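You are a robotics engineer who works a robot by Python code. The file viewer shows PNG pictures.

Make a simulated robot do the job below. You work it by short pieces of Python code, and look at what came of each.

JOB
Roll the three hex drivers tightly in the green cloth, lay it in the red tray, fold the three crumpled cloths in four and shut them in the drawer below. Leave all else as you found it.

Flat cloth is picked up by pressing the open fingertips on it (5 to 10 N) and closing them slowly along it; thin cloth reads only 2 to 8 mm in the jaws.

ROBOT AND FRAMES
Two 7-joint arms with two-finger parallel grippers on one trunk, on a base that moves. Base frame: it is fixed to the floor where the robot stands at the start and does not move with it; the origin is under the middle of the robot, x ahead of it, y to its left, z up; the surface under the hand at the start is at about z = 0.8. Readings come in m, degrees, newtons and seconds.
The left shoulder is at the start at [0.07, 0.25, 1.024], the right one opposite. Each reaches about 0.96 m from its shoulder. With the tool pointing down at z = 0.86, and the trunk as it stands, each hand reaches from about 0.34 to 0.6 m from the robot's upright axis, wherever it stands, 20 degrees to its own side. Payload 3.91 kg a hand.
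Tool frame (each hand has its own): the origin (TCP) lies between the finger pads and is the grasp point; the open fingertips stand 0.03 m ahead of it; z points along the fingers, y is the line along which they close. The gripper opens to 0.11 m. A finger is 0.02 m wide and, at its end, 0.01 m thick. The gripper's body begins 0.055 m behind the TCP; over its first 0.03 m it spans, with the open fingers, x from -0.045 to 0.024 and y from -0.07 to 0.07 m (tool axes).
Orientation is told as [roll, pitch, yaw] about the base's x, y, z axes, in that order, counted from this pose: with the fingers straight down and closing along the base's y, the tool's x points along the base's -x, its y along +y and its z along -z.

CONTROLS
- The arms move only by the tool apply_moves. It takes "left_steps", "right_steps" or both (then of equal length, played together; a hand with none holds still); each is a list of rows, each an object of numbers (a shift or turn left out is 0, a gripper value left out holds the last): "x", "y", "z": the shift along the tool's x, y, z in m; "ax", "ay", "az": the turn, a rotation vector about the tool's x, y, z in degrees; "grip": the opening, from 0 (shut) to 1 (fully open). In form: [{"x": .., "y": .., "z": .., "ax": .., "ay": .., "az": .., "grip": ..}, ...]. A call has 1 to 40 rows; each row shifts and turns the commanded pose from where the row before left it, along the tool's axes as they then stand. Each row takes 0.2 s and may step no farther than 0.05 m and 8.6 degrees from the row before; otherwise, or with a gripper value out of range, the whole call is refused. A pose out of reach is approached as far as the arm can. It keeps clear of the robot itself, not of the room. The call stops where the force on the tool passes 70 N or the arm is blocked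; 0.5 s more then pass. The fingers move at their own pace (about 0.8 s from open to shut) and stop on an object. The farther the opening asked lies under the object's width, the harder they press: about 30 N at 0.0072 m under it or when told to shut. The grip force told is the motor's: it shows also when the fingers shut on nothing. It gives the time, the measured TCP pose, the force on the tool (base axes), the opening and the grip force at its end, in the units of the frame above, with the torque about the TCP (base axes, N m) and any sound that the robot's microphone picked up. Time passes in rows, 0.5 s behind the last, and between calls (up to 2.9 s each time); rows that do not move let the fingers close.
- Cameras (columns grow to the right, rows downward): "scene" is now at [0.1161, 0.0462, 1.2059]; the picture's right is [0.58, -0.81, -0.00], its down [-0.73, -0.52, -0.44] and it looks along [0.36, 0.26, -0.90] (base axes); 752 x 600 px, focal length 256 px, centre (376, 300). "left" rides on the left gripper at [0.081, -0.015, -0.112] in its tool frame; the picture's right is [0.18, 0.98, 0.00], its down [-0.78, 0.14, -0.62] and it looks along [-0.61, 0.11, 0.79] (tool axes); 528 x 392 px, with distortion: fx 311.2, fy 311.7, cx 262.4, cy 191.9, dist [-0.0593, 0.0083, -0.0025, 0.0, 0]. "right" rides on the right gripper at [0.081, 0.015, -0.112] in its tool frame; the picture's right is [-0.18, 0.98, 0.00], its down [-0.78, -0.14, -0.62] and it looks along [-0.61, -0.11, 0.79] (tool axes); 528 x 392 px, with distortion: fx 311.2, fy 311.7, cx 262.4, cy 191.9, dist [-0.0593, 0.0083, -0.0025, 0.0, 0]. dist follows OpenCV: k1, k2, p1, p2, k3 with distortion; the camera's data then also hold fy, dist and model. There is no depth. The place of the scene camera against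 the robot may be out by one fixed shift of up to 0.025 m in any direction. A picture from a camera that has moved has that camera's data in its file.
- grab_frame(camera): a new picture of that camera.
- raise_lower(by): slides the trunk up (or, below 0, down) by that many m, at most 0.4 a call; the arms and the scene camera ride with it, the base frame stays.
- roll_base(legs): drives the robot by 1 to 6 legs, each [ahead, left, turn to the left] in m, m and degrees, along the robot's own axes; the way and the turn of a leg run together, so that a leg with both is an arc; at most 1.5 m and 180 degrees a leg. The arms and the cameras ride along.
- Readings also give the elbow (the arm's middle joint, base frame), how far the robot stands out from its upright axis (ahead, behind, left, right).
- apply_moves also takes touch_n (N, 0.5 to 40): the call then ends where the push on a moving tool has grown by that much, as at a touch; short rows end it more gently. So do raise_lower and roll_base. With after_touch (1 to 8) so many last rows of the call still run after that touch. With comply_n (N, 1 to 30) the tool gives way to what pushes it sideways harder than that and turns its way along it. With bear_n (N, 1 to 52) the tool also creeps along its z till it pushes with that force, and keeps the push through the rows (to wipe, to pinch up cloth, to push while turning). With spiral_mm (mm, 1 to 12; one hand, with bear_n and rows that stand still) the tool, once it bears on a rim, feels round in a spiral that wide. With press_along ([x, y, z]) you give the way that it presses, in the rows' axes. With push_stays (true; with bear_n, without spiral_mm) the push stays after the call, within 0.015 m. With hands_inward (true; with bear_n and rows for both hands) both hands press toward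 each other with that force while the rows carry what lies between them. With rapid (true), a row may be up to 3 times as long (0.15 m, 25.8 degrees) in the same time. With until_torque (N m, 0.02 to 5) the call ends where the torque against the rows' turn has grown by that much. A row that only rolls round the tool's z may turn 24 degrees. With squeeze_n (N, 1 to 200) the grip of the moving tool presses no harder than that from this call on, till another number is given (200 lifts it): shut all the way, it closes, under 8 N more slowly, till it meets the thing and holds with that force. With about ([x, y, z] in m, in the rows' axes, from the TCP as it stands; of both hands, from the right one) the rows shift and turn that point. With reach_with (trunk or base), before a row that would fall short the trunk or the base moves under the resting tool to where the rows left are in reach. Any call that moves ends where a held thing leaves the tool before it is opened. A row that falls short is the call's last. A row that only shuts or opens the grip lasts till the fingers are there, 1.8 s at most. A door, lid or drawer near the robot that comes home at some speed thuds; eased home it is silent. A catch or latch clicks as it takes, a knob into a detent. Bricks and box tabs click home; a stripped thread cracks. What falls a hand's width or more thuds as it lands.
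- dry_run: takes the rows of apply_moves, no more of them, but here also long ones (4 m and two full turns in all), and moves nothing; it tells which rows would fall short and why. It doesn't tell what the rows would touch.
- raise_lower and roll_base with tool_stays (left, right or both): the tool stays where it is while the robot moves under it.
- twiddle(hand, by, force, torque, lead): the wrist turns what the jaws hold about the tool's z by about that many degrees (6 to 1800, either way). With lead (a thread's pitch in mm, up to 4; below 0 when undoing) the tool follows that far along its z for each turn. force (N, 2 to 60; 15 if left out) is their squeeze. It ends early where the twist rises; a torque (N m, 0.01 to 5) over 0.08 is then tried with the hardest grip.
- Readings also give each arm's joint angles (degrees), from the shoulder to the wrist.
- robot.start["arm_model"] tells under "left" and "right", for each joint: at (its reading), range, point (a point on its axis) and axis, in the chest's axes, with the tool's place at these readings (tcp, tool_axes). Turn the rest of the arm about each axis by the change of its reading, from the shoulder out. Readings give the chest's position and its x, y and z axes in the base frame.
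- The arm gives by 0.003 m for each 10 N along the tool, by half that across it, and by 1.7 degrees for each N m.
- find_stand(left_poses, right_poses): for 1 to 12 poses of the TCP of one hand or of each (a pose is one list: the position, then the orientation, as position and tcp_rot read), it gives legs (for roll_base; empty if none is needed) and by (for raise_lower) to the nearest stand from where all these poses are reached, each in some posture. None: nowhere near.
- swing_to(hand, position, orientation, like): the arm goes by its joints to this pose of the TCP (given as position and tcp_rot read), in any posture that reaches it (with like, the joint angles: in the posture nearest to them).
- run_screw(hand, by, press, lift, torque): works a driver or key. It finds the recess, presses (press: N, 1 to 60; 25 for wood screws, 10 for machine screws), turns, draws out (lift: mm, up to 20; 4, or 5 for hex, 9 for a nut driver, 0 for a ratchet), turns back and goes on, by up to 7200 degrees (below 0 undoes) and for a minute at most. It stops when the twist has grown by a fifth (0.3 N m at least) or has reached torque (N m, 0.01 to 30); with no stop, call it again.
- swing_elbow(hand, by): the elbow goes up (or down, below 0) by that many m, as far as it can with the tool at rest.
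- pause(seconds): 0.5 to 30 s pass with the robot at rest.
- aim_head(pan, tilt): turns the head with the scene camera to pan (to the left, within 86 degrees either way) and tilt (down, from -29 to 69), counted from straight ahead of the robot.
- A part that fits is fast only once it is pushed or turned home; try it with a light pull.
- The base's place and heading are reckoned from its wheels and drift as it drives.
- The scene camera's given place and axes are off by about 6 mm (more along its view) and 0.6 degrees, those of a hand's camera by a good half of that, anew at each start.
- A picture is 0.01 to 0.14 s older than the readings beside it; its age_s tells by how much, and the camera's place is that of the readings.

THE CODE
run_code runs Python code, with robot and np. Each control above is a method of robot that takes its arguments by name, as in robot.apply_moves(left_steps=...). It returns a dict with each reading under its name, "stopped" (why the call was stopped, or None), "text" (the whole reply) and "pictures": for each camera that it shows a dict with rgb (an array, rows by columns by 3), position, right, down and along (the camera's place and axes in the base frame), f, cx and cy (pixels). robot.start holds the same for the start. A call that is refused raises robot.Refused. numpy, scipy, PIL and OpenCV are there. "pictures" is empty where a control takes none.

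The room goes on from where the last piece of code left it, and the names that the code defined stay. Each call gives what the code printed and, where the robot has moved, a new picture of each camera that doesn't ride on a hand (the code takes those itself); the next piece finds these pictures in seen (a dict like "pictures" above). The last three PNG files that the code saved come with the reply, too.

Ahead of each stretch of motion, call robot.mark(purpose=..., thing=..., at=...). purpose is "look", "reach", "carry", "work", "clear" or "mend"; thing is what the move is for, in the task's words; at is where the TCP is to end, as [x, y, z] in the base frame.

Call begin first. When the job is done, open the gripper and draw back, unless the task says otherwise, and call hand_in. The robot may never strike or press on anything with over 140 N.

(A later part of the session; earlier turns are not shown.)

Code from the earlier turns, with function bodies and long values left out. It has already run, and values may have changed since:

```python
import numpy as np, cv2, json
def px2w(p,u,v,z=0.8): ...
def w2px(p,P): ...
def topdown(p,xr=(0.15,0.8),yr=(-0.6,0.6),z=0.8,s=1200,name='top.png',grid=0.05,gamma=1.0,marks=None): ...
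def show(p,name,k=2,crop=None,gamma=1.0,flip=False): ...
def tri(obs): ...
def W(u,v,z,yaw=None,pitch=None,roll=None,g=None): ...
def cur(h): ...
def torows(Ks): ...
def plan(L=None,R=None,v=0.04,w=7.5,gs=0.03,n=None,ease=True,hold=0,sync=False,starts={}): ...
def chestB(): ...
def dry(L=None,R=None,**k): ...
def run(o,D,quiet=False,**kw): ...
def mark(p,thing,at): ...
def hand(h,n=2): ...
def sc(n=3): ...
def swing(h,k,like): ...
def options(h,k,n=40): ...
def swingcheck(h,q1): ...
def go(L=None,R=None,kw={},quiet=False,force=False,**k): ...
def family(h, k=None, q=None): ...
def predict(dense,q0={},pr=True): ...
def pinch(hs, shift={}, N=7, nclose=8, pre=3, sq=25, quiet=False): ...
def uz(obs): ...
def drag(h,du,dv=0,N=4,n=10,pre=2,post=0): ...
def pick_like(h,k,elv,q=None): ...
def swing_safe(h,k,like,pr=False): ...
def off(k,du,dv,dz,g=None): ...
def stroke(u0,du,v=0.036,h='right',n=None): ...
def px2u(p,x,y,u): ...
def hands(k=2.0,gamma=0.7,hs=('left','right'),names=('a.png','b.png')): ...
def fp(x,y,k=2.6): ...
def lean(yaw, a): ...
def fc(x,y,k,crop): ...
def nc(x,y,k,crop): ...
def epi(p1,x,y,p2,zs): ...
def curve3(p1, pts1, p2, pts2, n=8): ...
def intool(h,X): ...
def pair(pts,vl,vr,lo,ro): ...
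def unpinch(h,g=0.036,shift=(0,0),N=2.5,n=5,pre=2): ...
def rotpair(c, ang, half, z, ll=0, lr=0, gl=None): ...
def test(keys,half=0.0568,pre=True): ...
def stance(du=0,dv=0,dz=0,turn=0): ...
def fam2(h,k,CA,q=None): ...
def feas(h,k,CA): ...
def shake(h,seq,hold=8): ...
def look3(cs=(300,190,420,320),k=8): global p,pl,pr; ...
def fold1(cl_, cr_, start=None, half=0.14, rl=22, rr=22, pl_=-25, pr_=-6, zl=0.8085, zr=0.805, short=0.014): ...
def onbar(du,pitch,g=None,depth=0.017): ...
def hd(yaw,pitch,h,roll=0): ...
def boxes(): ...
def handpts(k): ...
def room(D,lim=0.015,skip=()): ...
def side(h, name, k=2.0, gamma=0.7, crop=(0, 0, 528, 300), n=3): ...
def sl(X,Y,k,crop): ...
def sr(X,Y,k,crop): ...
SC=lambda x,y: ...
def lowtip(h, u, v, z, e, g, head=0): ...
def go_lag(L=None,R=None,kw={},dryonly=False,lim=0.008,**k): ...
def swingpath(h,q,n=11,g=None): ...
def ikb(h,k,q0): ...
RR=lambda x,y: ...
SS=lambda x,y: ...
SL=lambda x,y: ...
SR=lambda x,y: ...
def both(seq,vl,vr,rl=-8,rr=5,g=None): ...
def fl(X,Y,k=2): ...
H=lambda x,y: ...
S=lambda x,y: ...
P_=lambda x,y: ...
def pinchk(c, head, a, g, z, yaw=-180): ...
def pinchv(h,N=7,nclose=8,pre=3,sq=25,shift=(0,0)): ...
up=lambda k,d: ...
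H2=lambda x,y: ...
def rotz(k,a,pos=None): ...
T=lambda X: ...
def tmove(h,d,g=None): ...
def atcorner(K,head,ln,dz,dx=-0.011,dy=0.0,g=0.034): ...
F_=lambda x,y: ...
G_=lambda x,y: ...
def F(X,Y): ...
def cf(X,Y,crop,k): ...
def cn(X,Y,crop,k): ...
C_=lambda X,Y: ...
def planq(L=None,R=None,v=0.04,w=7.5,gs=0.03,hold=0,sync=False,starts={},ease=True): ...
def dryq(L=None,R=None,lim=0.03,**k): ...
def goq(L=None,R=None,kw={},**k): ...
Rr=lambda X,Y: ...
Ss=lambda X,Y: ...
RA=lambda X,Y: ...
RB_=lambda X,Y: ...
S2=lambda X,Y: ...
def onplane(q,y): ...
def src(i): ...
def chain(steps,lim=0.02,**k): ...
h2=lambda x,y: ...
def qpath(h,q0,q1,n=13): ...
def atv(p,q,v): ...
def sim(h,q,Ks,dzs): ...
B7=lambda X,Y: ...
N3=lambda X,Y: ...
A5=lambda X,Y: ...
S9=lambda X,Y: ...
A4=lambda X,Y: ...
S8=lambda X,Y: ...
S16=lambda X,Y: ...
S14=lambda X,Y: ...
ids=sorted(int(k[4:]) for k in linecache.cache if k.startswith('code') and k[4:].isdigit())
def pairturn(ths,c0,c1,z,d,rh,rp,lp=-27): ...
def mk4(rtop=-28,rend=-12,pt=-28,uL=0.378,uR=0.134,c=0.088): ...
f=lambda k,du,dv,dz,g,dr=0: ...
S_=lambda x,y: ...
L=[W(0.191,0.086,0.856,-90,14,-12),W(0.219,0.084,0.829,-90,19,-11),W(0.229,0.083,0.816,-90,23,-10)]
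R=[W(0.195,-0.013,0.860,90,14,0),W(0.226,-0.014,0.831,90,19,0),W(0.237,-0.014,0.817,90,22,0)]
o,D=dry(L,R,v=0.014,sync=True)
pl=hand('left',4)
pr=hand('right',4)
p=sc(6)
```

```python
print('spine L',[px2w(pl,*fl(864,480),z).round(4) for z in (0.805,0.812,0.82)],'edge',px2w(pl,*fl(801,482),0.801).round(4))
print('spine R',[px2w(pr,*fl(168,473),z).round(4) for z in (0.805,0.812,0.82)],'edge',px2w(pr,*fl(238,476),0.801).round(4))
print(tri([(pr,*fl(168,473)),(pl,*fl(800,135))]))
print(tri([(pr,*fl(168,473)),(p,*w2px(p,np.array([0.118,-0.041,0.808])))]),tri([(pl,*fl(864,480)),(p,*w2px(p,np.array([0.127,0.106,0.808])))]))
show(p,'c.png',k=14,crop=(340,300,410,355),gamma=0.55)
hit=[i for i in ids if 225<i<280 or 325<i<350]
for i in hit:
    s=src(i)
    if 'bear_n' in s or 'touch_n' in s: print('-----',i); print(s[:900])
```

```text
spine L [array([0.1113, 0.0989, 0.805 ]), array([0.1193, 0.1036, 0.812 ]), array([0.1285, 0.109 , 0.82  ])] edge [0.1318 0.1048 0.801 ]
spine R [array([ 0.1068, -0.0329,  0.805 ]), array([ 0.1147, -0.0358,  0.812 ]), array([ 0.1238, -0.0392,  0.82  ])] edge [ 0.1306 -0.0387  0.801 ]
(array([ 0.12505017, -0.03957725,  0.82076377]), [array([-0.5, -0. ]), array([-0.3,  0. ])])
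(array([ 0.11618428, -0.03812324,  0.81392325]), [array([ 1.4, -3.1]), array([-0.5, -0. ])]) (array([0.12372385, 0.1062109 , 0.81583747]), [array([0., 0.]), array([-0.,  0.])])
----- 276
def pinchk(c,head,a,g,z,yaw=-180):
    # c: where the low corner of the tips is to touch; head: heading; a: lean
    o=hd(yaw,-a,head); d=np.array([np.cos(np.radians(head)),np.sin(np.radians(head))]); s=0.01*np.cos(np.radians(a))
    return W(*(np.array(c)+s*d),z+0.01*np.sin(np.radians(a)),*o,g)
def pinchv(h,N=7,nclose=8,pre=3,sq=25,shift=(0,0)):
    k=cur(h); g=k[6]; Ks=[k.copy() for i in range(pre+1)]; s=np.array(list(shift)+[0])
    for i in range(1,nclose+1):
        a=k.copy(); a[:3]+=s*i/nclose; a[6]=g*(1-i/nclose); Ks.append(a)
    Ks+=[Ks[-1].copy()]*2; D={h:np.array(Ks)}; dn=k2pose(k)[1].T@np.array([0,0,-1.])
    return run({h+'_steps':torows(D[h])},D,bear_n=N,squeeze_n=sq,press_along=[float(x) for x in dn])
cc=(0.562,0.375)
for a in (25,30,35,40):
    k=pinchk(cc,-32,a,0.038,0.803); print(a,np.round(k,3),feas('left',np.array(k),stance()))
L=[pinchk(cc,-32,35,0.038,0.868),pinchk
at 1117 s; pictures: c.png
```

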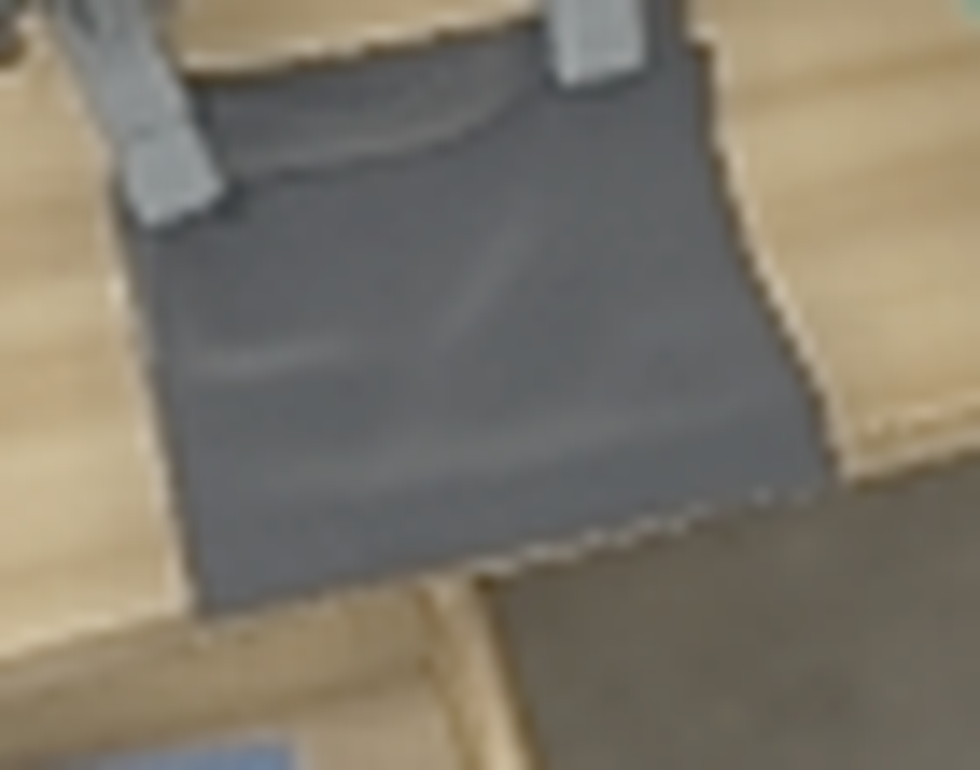

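```python
D={}
for h in ('left','right'):
    k=cur(h); Ks=[k.copy() for i in range(5)]
    for s in (0.002,0.005,0.008,0.011,0.011):
        a=k.copy(); a[0]-=s; Ks.append(a)
    D[h]=np.array(Ks)
o={h+'_steps':torows(D[h]) for h in D}
print(o['left_steps'][5],o['right_steps'][5])
mark('work','black cloth: slide it to the edge',[0.215,0.083,0.81])
try:
    x=run(o,D,bear_n=3); print(x['text'][:700])
except robot.Refused as e: print('refused',e)
pl=hand('left',4); pr=hand('right',4); p=sc(6)
show(pl,'a.png',k=2,gamma=0.55,flip=True,crop=(0,0,528,280)); show(pr,'b.png',k=2,gamma=0.5,flip=True,crop=(0,0,528,280)); topdown(p,(0.05,0.35),(-0.12,0.18),0.808,2500,'c.png',0.02,0.6)
```

```text
{'x': 0.0002220426610778073, 'y': -0.002761808260346703, 'z': 0.0011502661386575798, 'ax': 0.0, 'ay': 0.0, 'az': 0.0, 'grip': 0.0} {'x': 5.235913324106055e-06, 'y': 0.0027835147477914732, 'z': 0.001118936206420656, 'ax': 0.0, 'ay': 0.0, 'az': 0.0, 'grip': 0.0}
t=1119.2 stop=None base=[-0.2985, 0.1901, -18.6] chest z=1.3865
 left: P[0.227  0.0868 0.8368] tip[0.2156 0.0815 0.8096] rpy[-23.2  -9.2 -85.7] F[ 1.1 -0.4  2.6] op=0.0099 gf=25.3 el[0.1  0.41 1.13] q[ 49  15 -77  62  79 -77 -36]
 right: P[ 0.2365 -0.0147  0.8429] tip[ 0.2253 -0.0146  0.8151] rpy[21.9 -0.3 89.9] F[0.3 0.2 1.6] op=0.0018 gf=30.3 el[-0.05 -0.12  1.08] q[  36   -5  -31   51   21 -105  -73]
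  | left joints allow a turn about the tool's z of: [130.0, -150.0]
  | right joints allow a turn about the tool's z of: [110.0, -110.0]
  | stops so far: 1
clock: 1119.2
left_position: [0.2371, 0.0535, 0.8368]
left_tcp_rot: [-23.2, -9.2, -93.9]
left_contact_force: [1.0, -0.5, 2.6]
left_moment: [0.03, 0.08, 0.01]
left_opening: 0.0099
left_grasp_force: 25.3
left_joint angles: [48.8, 15.3, -76.9, 62.2, 79.1, -77.2, -36.1]
left_elbow: [0.155, 0.3909, 1.1331]
right_position: [0.232, -0.0483, 0.8429]
right_tcp_rot: [21.9, -0.3, 81.7]
right_contact_force: [0.3, 0.2, 1.6]
right_moment: [-0.04, -0.01, 0.02]
right_opening: 0.0018
right_grasp_force: 30.3
right_joint angles: [36.0, -4.7, -31.3, 50.9, 21.1, -105.4, -72.6]
right_elbow: [-0.0652, -0.1081, 1.0751]
left joints allow a turn about the tool's z of: [130.0, -150.0]
right joints allow a turn about t
at 1120 s; pictures: scene, a.png, b.png, c.png
```

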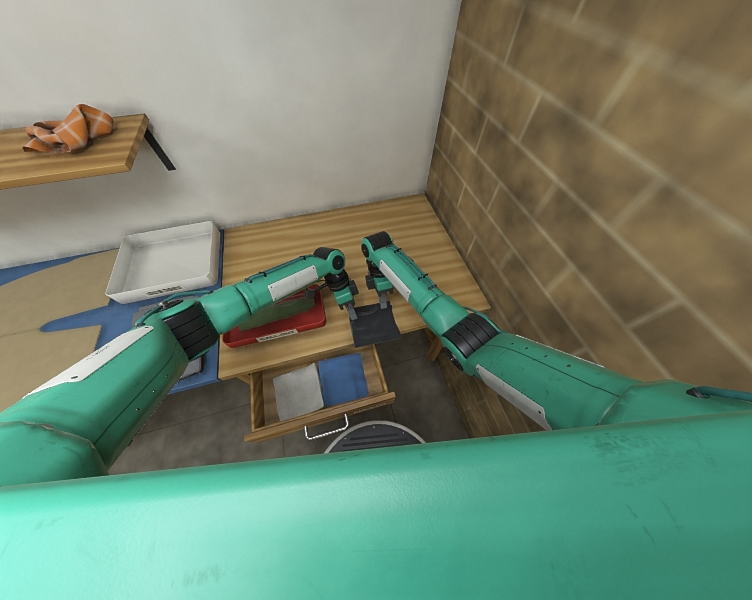

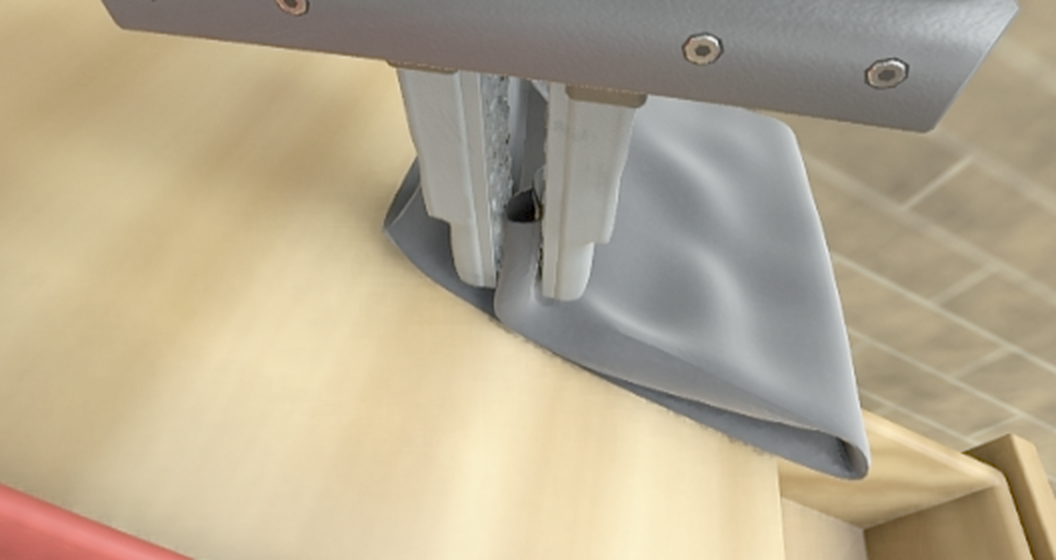

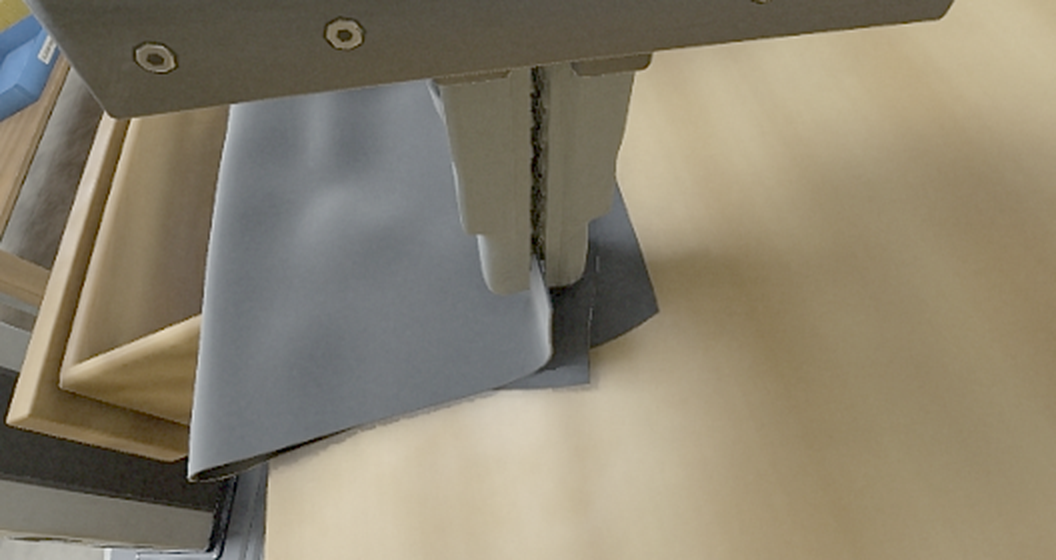

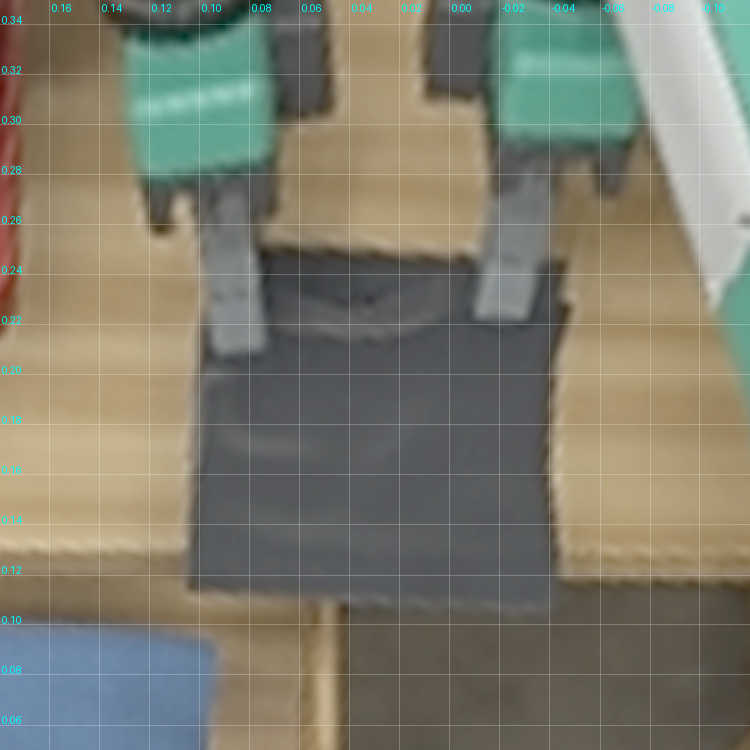

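```python
mark('clear','black cloth',[0.26,0.085,0.86])
L=[W(0.217,0.082,0.819,-90,23,-10,0.0),W(0.219,0.082,0.821,-90,23,-10,0.018),W(0.229,0.082,0.824,-90,23,-10,0.024),W(0.25,0.082,0.828,-90,23,-10,0.026),W(0.259,0.086,0.862,-90,14,-10,0.035)]
R=[W(0.226,-0.0146,0.818,90,22,0,0.0),W(0.227,-0.0146,0.820,90,22,0,0.012),W(0.235,-0.0146,0.822,90,22,0,0.02),W(0.249,-0.0146,0.825,90,22,0,0.024),W(0.258,-0.022,0.862,90,14,0,0.035)]
o,D=dry(L,R,v=0.012,gs=0.006,sync=True); room(D,0.02)
go(L,R,v=0.012,gs=0.006,sync=True)
pl=hand('left',4); pr=hand('right',4); p=sc(6)
show(pl,'a.png',k=2,gamma=0.55,flip=True,crop=(0,0,528,280)); show(pr,'b.png',k=2,gamma=0.5,flip=True,crop=(0,0,528,280)); topdown(p,(0.05,0.35),(-0.12,0.18),0.808,2500,'c.png',0.02,0.6)
```

```text
12 rows: every row is in reach
 model left err 0.0002 elbow v 0.39 0.43 zmin 1.13 j6 80 end [0.12 0.43 1.16] [ 53.  19. -77.  69.  75. -77. -33.]
 model right err 0.0002 elbow v -0.13 -0.11 zmin 1.08 j6 106 end [-0.04 -0.13  1.08] [  37.   -3.  -31.   59.   20. -106.  -72.]
  shelf distance 0.382
  left {'fingers/bench': (0.0035, 0)}
  right {'fingers/bench': (0.0107, 0)}
  hands apart 0.022 0
t=1127.3 stop=None base=[-0.2985, 0.1901, -18.6] chest z=1.3865
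 left: P[0.2662 0.0913 0.8891] tip[0.259  0.0861 0.8605] rpy[-14.4  -9.7 -87.5] F[ 0.  -0.3 -0.7] op=0.0339 gf=0.0 el[0.11 0.43 1.16] q[ 53  19 -76  69  74 -77 -32]
 right: P[ 0.2647 -0.0216  0.8903] tip[ 0.2573 -0.0215  0.8612] rpy[14.3  0.  89.8] F[-0.2  0.2 -0.7] op=0.0336 gf=0.1 el[-0.05 -0.13  1.08] q[  37   -3  -31   60   20 -106  -71]
  | left joints allow a turn about the tool's z of: [140.0, -150.0]
  | right joints allow a turn about the tool's z of: [100.0, -110.0]
  | stops so far: 1
at 1127 s; pictures: scene, a.png, b.png, c.png
```

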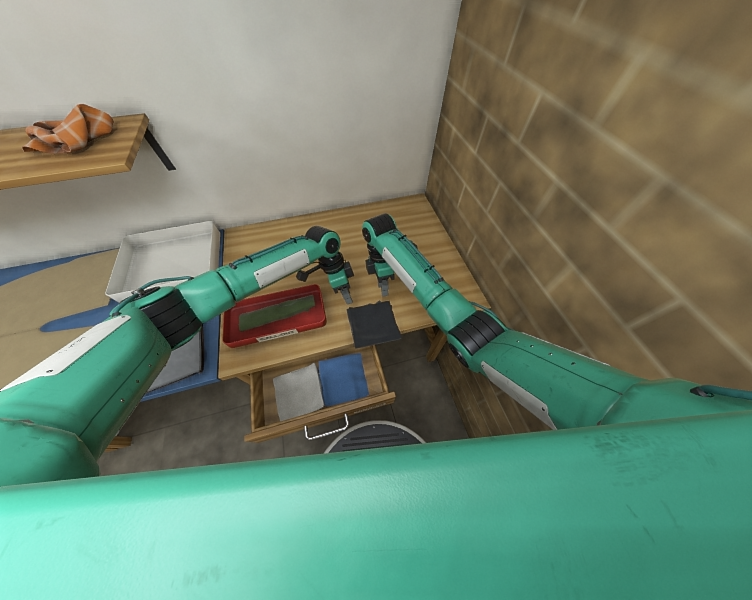

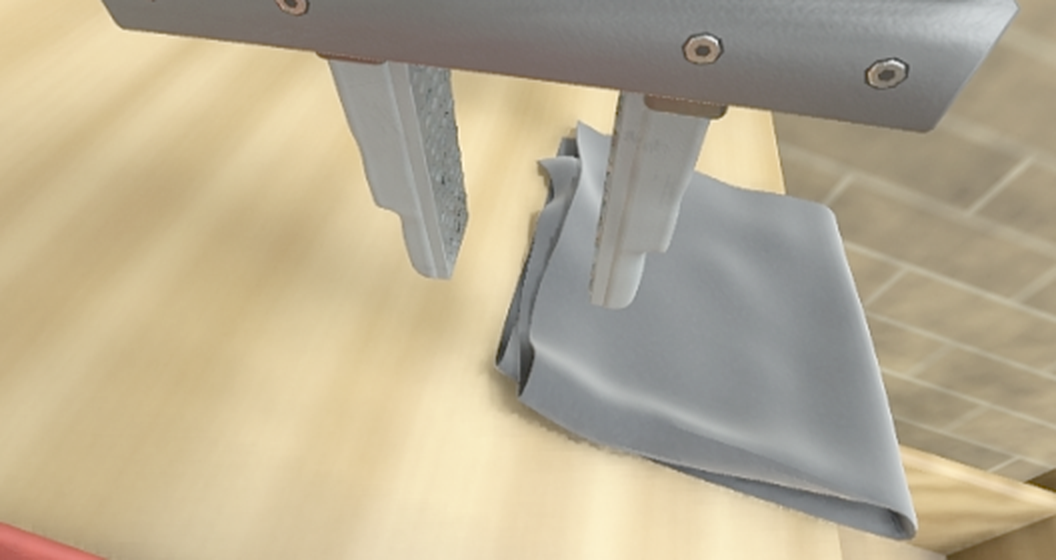

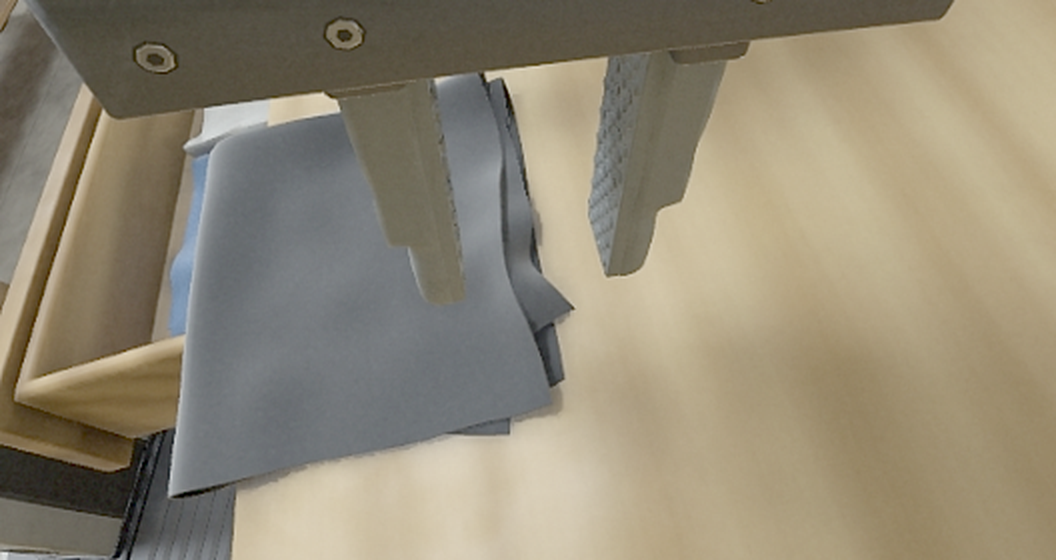

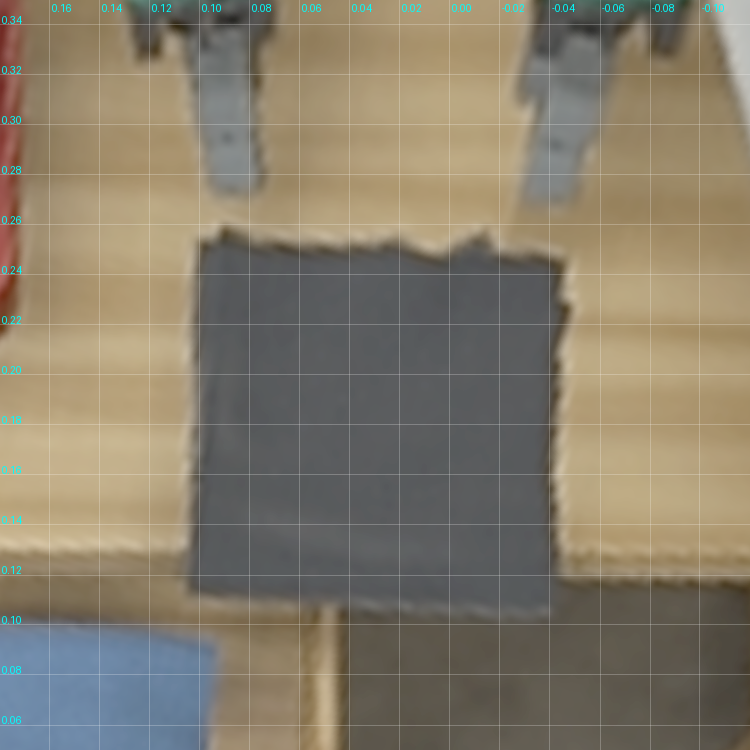

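```python
L=[W(0.19,0.075,0.895,-90,-15,-8,0.04),W(0.10,0.047,0.868,-90,-48,-5,0.045),W(0.07,0.035,0.828,-90,-60,-2,0.048),lowtip('left',0.085,0.032,0.790,28,0.052,-2)]
R=[W(0.285,-0.06,0.90,90,-2,-3,0.035),W(0.32,-0.125,0.93,90,-25,-8,0.035)]
o,D=dry(L,R,v=0.03); room(D,0.02)
mark('reach','black cloth',[0.097,0.032,0.812])
go(L,R,v=0.03,hold=1)
pl=hand('left',6); p=sc(4); cL=(140,20,370,250)
show(pl,'a.png',k=4,gamma=0.6,flip=True,crop=cL)
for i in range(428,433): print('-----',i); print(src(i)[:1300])
```

```text
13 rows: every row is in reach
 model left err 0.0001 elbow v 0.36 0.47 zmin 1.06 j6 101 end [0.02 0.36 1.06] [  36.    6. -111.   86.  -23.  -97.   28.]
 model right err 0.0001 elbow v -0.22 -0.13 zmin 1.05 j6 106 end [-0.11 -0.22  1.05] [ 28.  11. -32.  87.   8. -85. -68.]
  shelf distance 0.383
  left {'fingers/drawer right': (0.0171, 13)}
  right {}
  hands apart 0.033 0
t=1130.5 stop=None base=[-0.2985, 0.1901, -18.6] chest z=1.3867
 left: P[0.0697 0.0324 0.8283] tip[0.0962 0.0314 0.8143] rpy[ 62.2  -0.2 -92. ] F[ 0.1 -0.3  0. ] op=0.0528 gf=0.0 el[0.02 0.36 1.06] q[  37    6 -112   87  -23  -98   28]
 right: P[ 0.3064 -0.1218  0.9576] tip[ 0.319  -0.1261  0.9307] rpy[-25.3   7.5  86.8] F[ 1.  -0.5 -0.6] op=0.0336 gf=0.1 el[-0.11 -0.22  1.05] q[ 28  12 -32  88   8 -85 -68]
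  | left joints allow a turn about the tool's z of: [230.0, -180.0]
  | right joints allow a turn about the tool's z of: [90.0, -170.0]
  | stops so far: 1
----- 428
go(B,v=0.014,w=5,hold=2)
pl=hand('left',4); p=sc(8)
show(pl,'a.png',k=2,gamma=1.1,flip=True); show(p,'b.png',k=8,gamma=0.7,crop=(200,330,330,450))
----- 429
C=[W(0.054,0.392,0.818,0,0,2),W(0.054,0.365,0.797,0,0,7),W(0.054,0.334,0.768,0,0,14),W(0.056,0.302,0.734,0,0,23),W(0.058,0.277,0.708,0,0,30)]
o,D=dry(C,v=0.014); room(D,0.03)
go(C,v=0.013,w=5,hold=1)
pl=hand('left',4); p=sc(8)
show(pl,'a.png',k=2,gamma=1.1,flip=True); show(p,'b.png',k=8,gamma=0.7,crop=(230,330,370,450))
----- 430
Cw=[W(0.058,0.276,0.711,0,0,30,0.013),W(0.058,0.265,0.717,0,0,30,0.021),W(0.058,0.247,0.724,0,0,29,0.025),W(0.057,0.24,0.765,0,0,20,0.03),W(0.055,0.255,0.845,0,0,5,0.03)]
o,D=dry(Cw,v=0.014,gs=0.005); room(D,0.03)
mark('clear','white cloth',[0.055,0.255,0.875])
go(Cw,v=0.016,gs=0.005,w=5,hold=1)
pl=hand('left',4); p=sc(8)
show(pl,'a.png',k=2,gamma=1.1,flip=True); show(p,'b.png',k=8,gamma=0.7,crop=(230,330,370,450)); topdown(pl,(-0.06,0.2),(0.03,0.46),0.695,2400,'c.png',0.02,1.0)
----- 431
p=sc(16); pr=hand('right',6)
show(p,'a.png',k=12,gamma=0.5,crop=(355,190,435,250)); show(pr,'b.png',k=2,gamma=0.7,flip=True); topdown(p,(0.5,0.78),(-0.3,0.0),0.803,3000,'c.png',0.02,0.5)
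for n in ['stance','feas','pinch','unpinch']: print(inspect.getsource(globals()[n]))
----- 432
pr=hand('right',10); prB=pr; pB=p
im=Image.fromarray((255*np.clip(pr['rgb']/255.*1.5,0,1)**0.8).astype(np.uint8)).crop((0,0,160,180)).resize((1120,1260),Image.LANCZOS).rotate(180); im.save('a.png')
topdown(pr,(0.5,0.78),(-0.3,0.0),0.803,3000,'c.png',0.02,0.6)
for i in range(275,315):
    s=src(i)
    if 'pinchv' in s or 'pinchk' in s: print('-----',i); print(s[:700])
at 1131 s; pictures: scene, a.png
```

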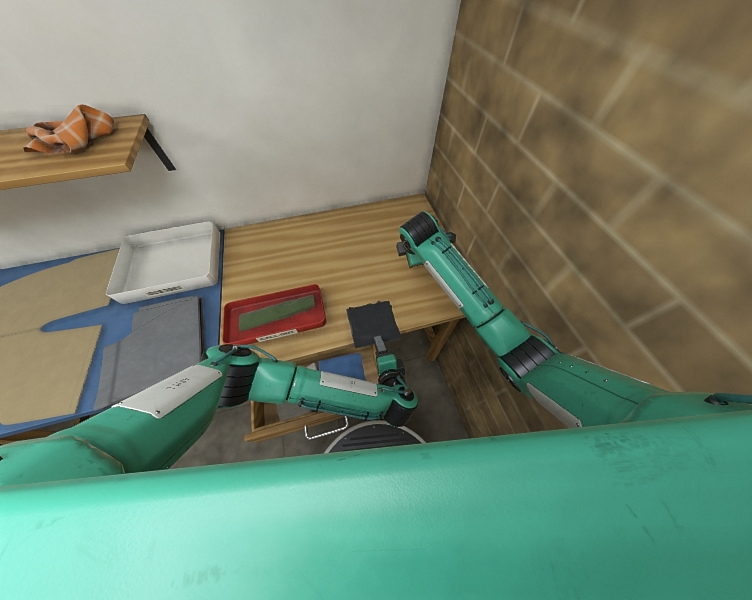

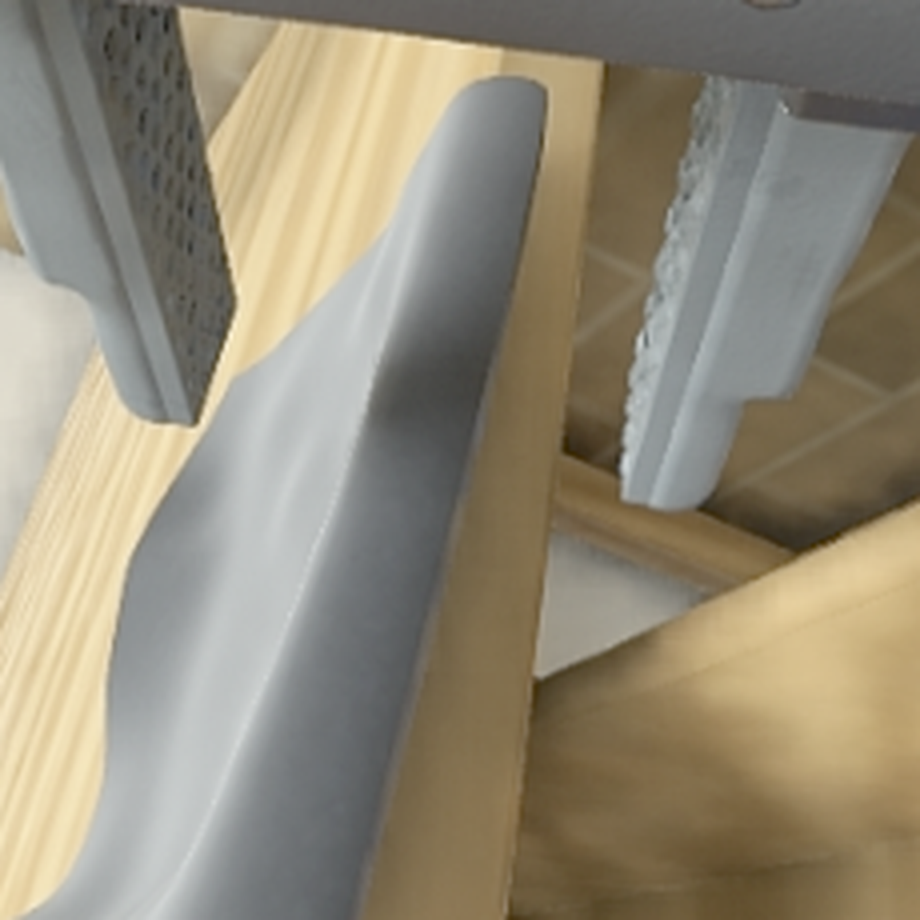

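```python
for q in [(546,95),(505,78),(458,95)]: print(q,atv(pl,cf(*q,cL,4),-0.041))
for q in [(470,460),(365,420)]: print(q,[atv(pl,cf(*q,cL,4),v) for v in (0.025,0.032,0.04)])
hh=-2; vs=0.032
L=[lowtip('left',0.105,vs,0.784,28,0.054,hh),lowtip('left',0.124,vs,0.784,27,0.052,hh),lowtip('left',0.1255,vs,0.804,25,0.04,hh),lowtip('left',0.128,vs,0.813,23,0.031,hh),lowtip('left',0.141,vs,0.815,22,0.025,hh),lowtip('left',0.141,vs,0.817,23,0.0,hh)]
o,D=go_lag(L,v=0.009,gs=0.009,lim=0.015,dryonly=True); print([round(r['grip']*0.11,4) for r in o['left_steps']])
```

```text
(546, 95) [ 0.1022 -0.041   0.8009]
(505, 78) [ 0.1031 -0.041   0.8087]
(458, 95) [ 0.1117 -0.041   0.8134]
(470, 460) [array([0.1153, 0.025 , 0.7979]), array([0.104 , 0.032 , 0.8032]), array([0.0911, 0.04  , 0.8092])]
(365, 420) [array([0.1164, 0.025 , 0.8151]), array([0.105 , 0.032 , 0.8191]), array([0.092 , 0.04  , 0.8236])]
16 every row is in reach
 model left err 0.0002 elbow v 0.35 0.36 zmin 1.06 j6 97 end [0.04 0.35 1.07] [  39.    6. -112.   82.  -25.  -95.   29.]
  shelf distance 0.51
  left {'fingers/drawer right': (0.0103, 5), 'fingers/bench': (0.003, 9)}
[0.052, 0.0526, 0.0535, 0.054, 0.0538, 0.0527, 0.049, 0.0401, 0.0313, 0.0267, 0.0208, 0.0126, 0.0045, 0.0, 0.0]
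at 1131 s; pictures: scene
```

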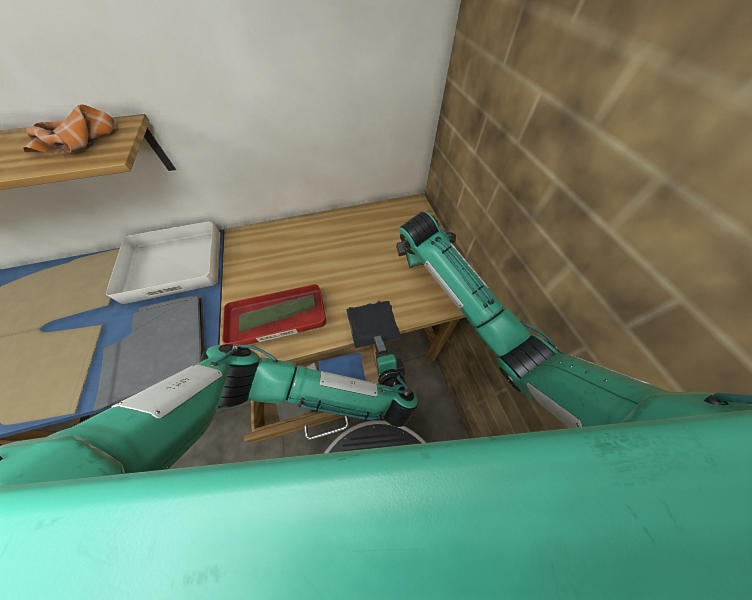

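```python
mark('reach','black cloth',[0.141,0.032,0.817])
go_lag(L,v=0.009,gs=0.009,lim=0.015,kw=dict(squeeze_n=200))
pl=hand('left',6); p=sc(4)
show(pl,'a.png',k=4,gamma=0.6,flip=True,crop=cL); topdown(p,(0.05,0.35),(-0.12,0.18),0.808,2500,'c.png',0.02,0.6)
```

```text
16 every row is in reach
 model left err 0.0002 elbow v 0.35 0.36 zmin 1.06 j6 97 end [0.04 0.35 1.07] [  39.    6. -112.   82.  -25.  -95.   29.]
  shelf distance 0.51
  left {'fingers/drawer right': (0.0103, 5), 'fingers/bench': (0.003, 9)}
t=1134.6 stop=None base=[-0.2985, 0.1901, -18.6] chest z=1.3863
 left: P[0.1138 0.0337 0.8284] tip[0.1414 0.0326 0.8167] rpy[ 67.    0.2 -92.4] F[ 0.1 -0.3  0.2] op=0.0108 gf=25.7 el[0.03 0.36 1.07] q[  39    6 -112   82  -25  -95   29]
 right: P[ 0.3066 -0.1217  0.9577] tip[ 0.3192 -0.126   0.9308] rpy[-25.3   7.5  86.8] F[ 0.9 -0.4 -0.5] op=0.0336 gf=0.2 el[-0.11 -0.22  1.05] q[ 28  12 -32  88   8 -85 -68]
  | left joints allow a turn about the tool's z of: [230.0, -170.0]
  | stops so far: 1
at 1135 s; pictures: scene, a.png, c.png
```

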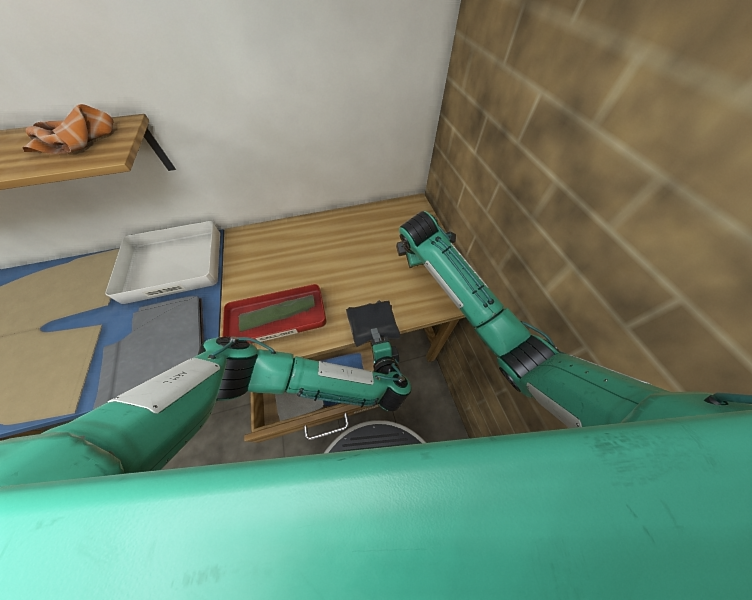

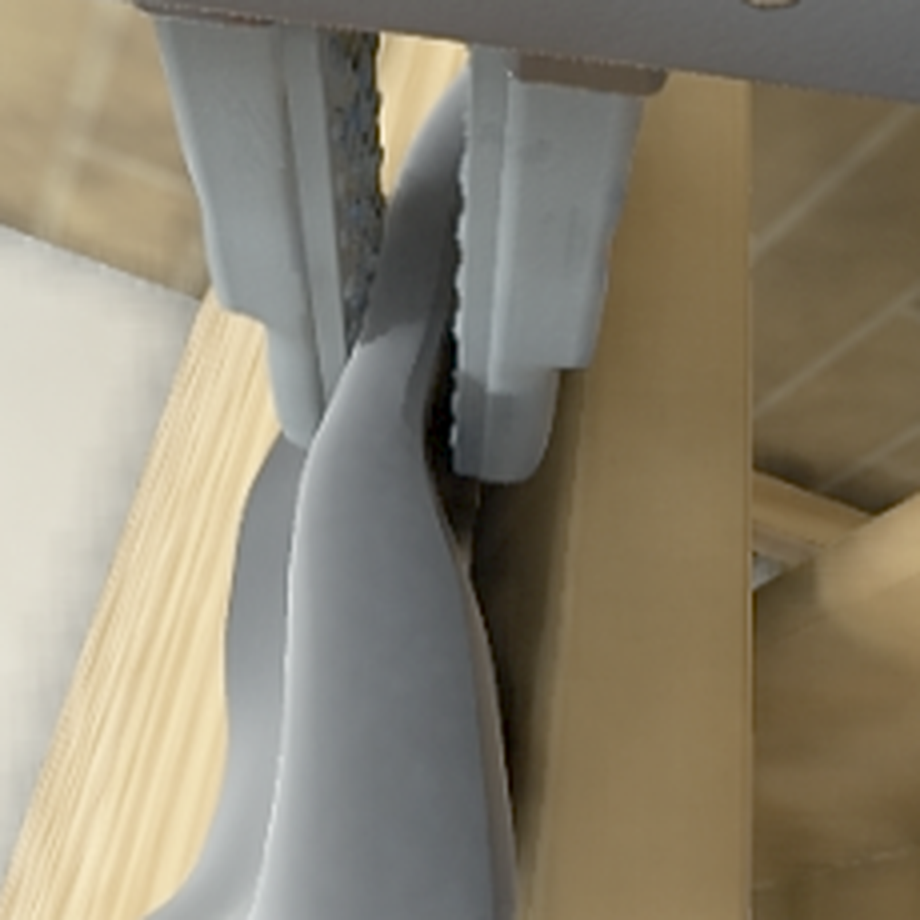

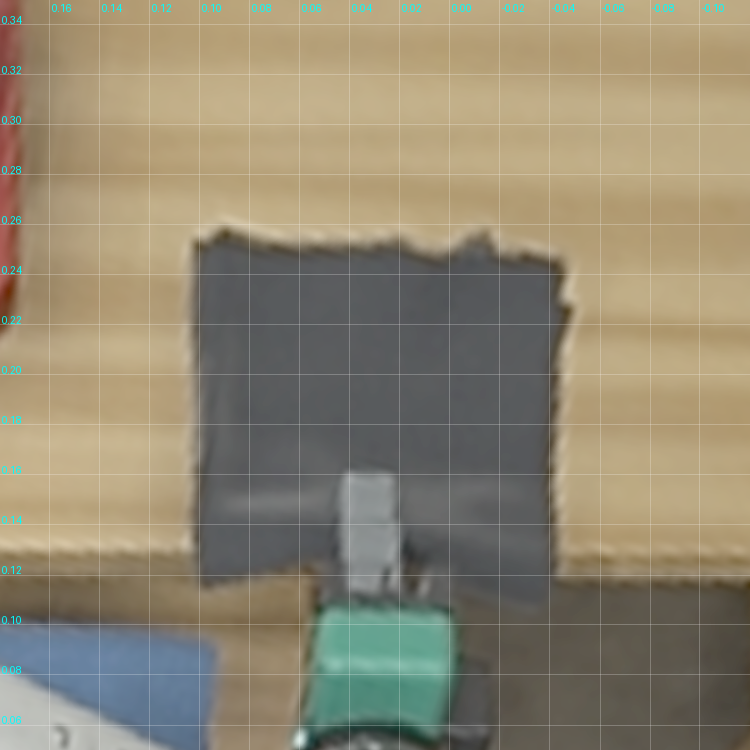

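```python
pl=hand('left',12); p=sc(16)
show(pl,'a.png',k=9,gamma=0.55,flip=True,crop=(215,100,315,225)); show(p,'c.png',k=14,crop=(340,298,410,360),gamma=0.5)
pr=hand('right',4); show(pr,'b.png',k=2,gamma=0.6,flip=True)
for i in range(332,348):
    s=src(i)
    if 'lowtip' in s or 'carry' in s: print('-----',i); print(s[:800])
```

```text
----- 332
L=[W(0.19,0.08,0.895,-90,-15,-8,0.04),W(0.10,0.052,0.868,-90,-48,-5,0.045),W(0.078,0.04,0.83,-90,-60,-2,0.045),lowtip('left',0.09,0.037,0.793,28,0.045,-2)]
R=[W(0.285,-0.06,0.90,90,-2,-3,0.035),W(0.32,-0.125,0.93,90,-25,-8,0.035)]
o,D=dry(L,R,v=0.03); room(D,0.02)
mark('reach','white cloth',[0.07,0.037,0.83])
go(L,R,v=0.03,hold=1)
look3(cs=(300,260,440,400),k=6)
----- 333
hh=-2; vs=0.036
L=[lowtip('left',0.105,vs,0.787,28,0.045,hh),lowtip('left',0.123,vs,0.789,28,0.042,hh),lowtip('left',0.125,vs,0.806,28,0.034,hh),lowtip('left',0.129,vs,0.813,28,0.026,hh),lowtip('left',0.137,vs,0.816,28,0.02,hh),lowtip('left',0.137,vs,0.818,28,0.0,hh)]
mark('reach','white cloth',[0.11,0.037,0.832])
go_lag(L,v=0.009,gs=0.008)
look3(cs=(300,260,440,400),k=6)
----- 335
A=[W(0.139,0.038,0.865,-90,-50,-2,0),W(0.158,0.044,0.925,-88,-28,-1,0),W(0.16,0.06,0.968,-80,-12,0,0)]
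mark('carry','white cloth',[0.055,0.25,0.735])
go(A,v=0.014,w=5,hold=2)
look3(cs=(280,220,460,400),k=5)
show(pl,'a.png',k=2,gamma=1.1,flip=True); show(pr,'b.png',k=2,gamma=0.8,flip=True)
at 1135 s; pictures: a.png, c.png, b.png
```

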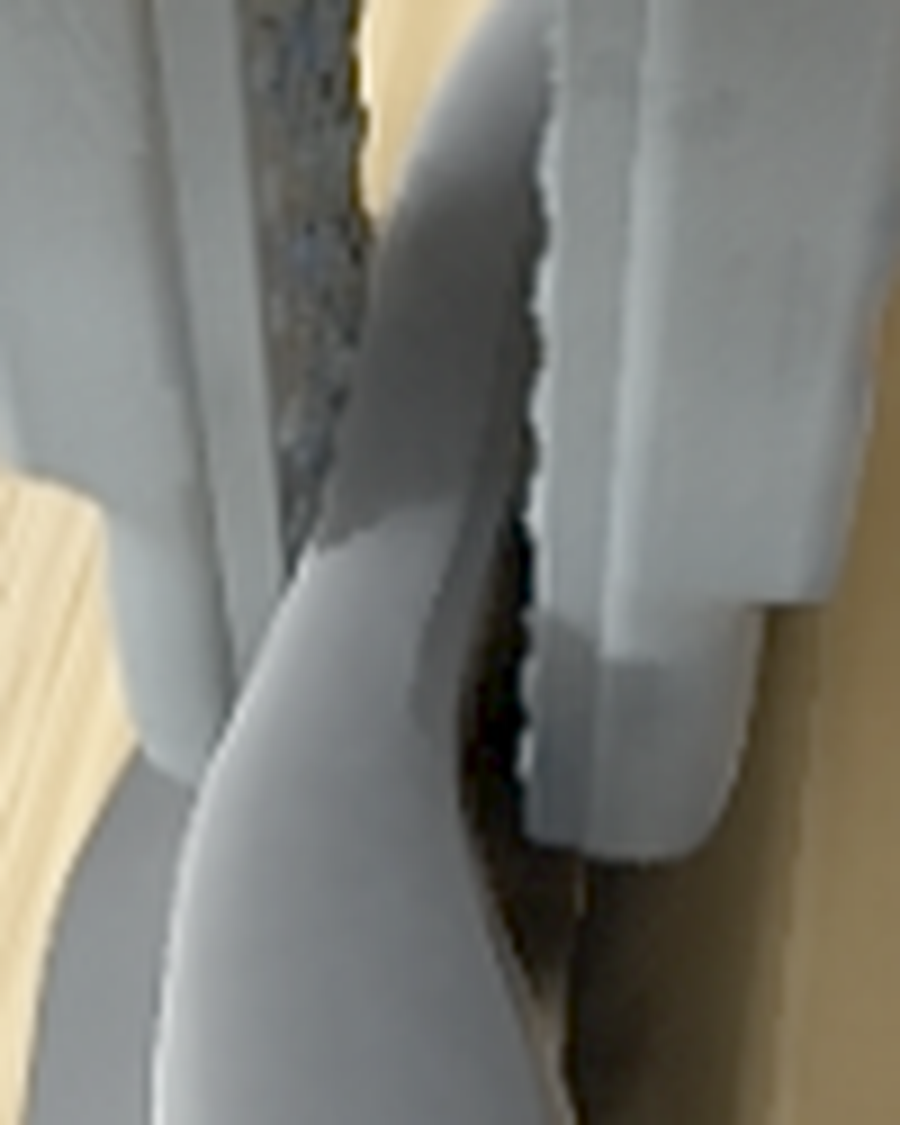

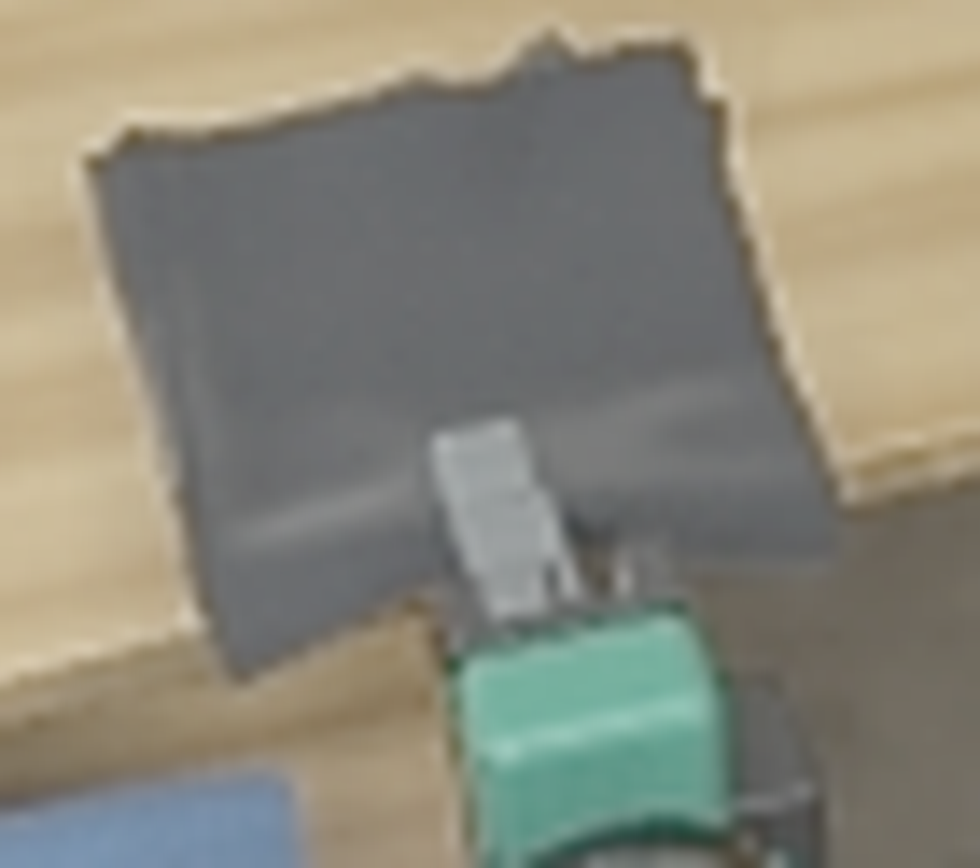

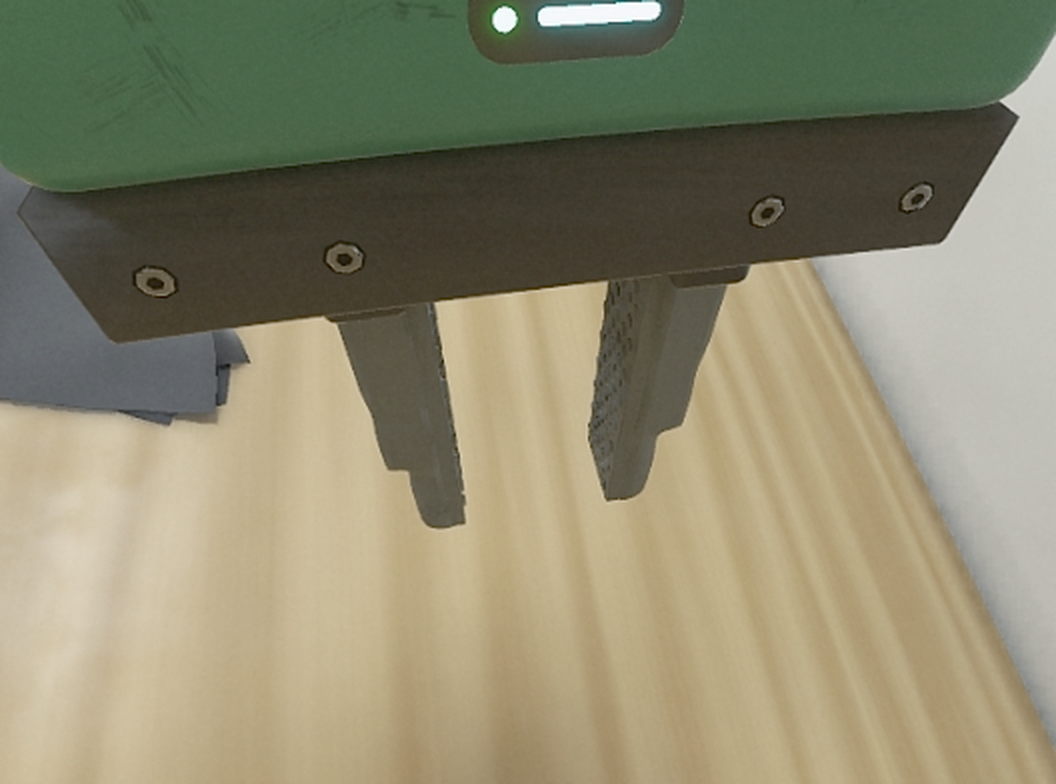

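```python
mark('mend','black cloth: deeper grip',[0.126,0.032,0.808])
L=[W(0.129,vs,0.8145,*hd(-90,-69,hh),0),W(0.117,vs,0.809,*hd(-90,-71,hh),0)]
L+=[lowtip('left',0.115,vs,0.800,19,0.02,hh),lowtip('left',0.115,vs,0.789,19,0.04,hh),lowtip('left',0.1245,vs,0.788,19,0.042,hh)]
o,D=go_lag(L,v=0.007,gs=0.008,lim=0.02,dryonly=True); print(np.round(D['left'][:,[0,2,4,6]],4))
go_lag(L,v=0.007,gs=0.008,lim=0.02)
pl=hand('left',6); p=sc(4)
show(pl,'a.png',k=4,gamma=0.6,flip=True,crop=cL); topdown(p,(0.05,0.35),(-0.12,0.18),0.808,2500,'c.png',0.02,0.6)
```

```text
15 every row is in reach
 model left err 0.0002 elbow v 0.35 0.36 zmin 1.06 j6 98 end [0.02 0.35 1.06] [  37.    4. -114.   78.  -29.  -96.   32.]
  shelf distance 0.514
  left {'body/drawer front': (0.0135, 5), 'body/drawer right': (0.0043, 12), 'fingers/drawer right': (0.0145, 13), 'fingers/bench': (0.0061, 12)}
[[  0.1414   0.8167 -66.9833   0.    ]
 [  0.1387   0.8164 -67.4148   0.    ]
 [  0.1334   0.8156 -68.2625   0.    ]
 [  0.1269   0.8138 -69.3282   0.    ]
 [  0.1195   0.8103 -70.5764   0.    ]
 [  0.117    0.809  -70.9892   0.    ]
 [  0.1174   0.8092 -70.9892   0.0005]
 [  0.1181   0.8094 -70.9892   0.0077]
 [  0.1188   0.8091 -70.9892   0.0179]
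 [  0.12     0.8083 -70.9892   0.0268]
 [  0.1223   0.8079 -70.9892   0.036 ]
 [  0.1278   0.8079 -70.9892   0.0405]
 [  0.1313   0.8079 -70.9892   0.0418]
 [  0.1313   0.8079 -70.9892   0.042 ]
 [  0.1313   0.8079 -70.9892   0.042 ]]
15 every row is in reach
 model left err 0.0002 elbow v 0.35 0.36 zmin 1.06 j6 98 end [0.02 0.35 1.06] [  37.    4. -114.   78.  -29.  -96.   32.]
  shelf distance 0.514
  left {'body/drawer front': (0.0135, 5), 'body/drawer right': (0.0043, 12), 'fingers/drawer right': (0.0145, 13), 'fingers/bench': (0.0061, 12)}
t=1137.5 stop=None base=[-0.2985, 0.1901, -18.6] chest z=1.3856
 left: P[0.1031 0.033  0.8177] tip[0.1315 0.0321 0.8079] rpy[ 70.9  -0.1 -91.8] F[-0.1 -0.1  0. ] op=0.0417 gf=0.0 el[0.02 0.35 1.06] q[  37    4 -114   79  -28  -97   32]
 right: P[ 0.3066 -0.1217  0.9579] tip[ 0.3192 -0.126   0.931 ] rpy[-25.4   7.5  86.8] F[ 1.  -0.4 -0.5] op=0.0336 gf=0.1 el[-0.11 -0.22  1.05] q[ 28  12 -32  88   8 -85 -68]
  | left joints allow a turn about the tool's z of: [230.0, -160.0]
  | stops so far: 1
at 1138 s; pictures: scene, a.png, c.png
```

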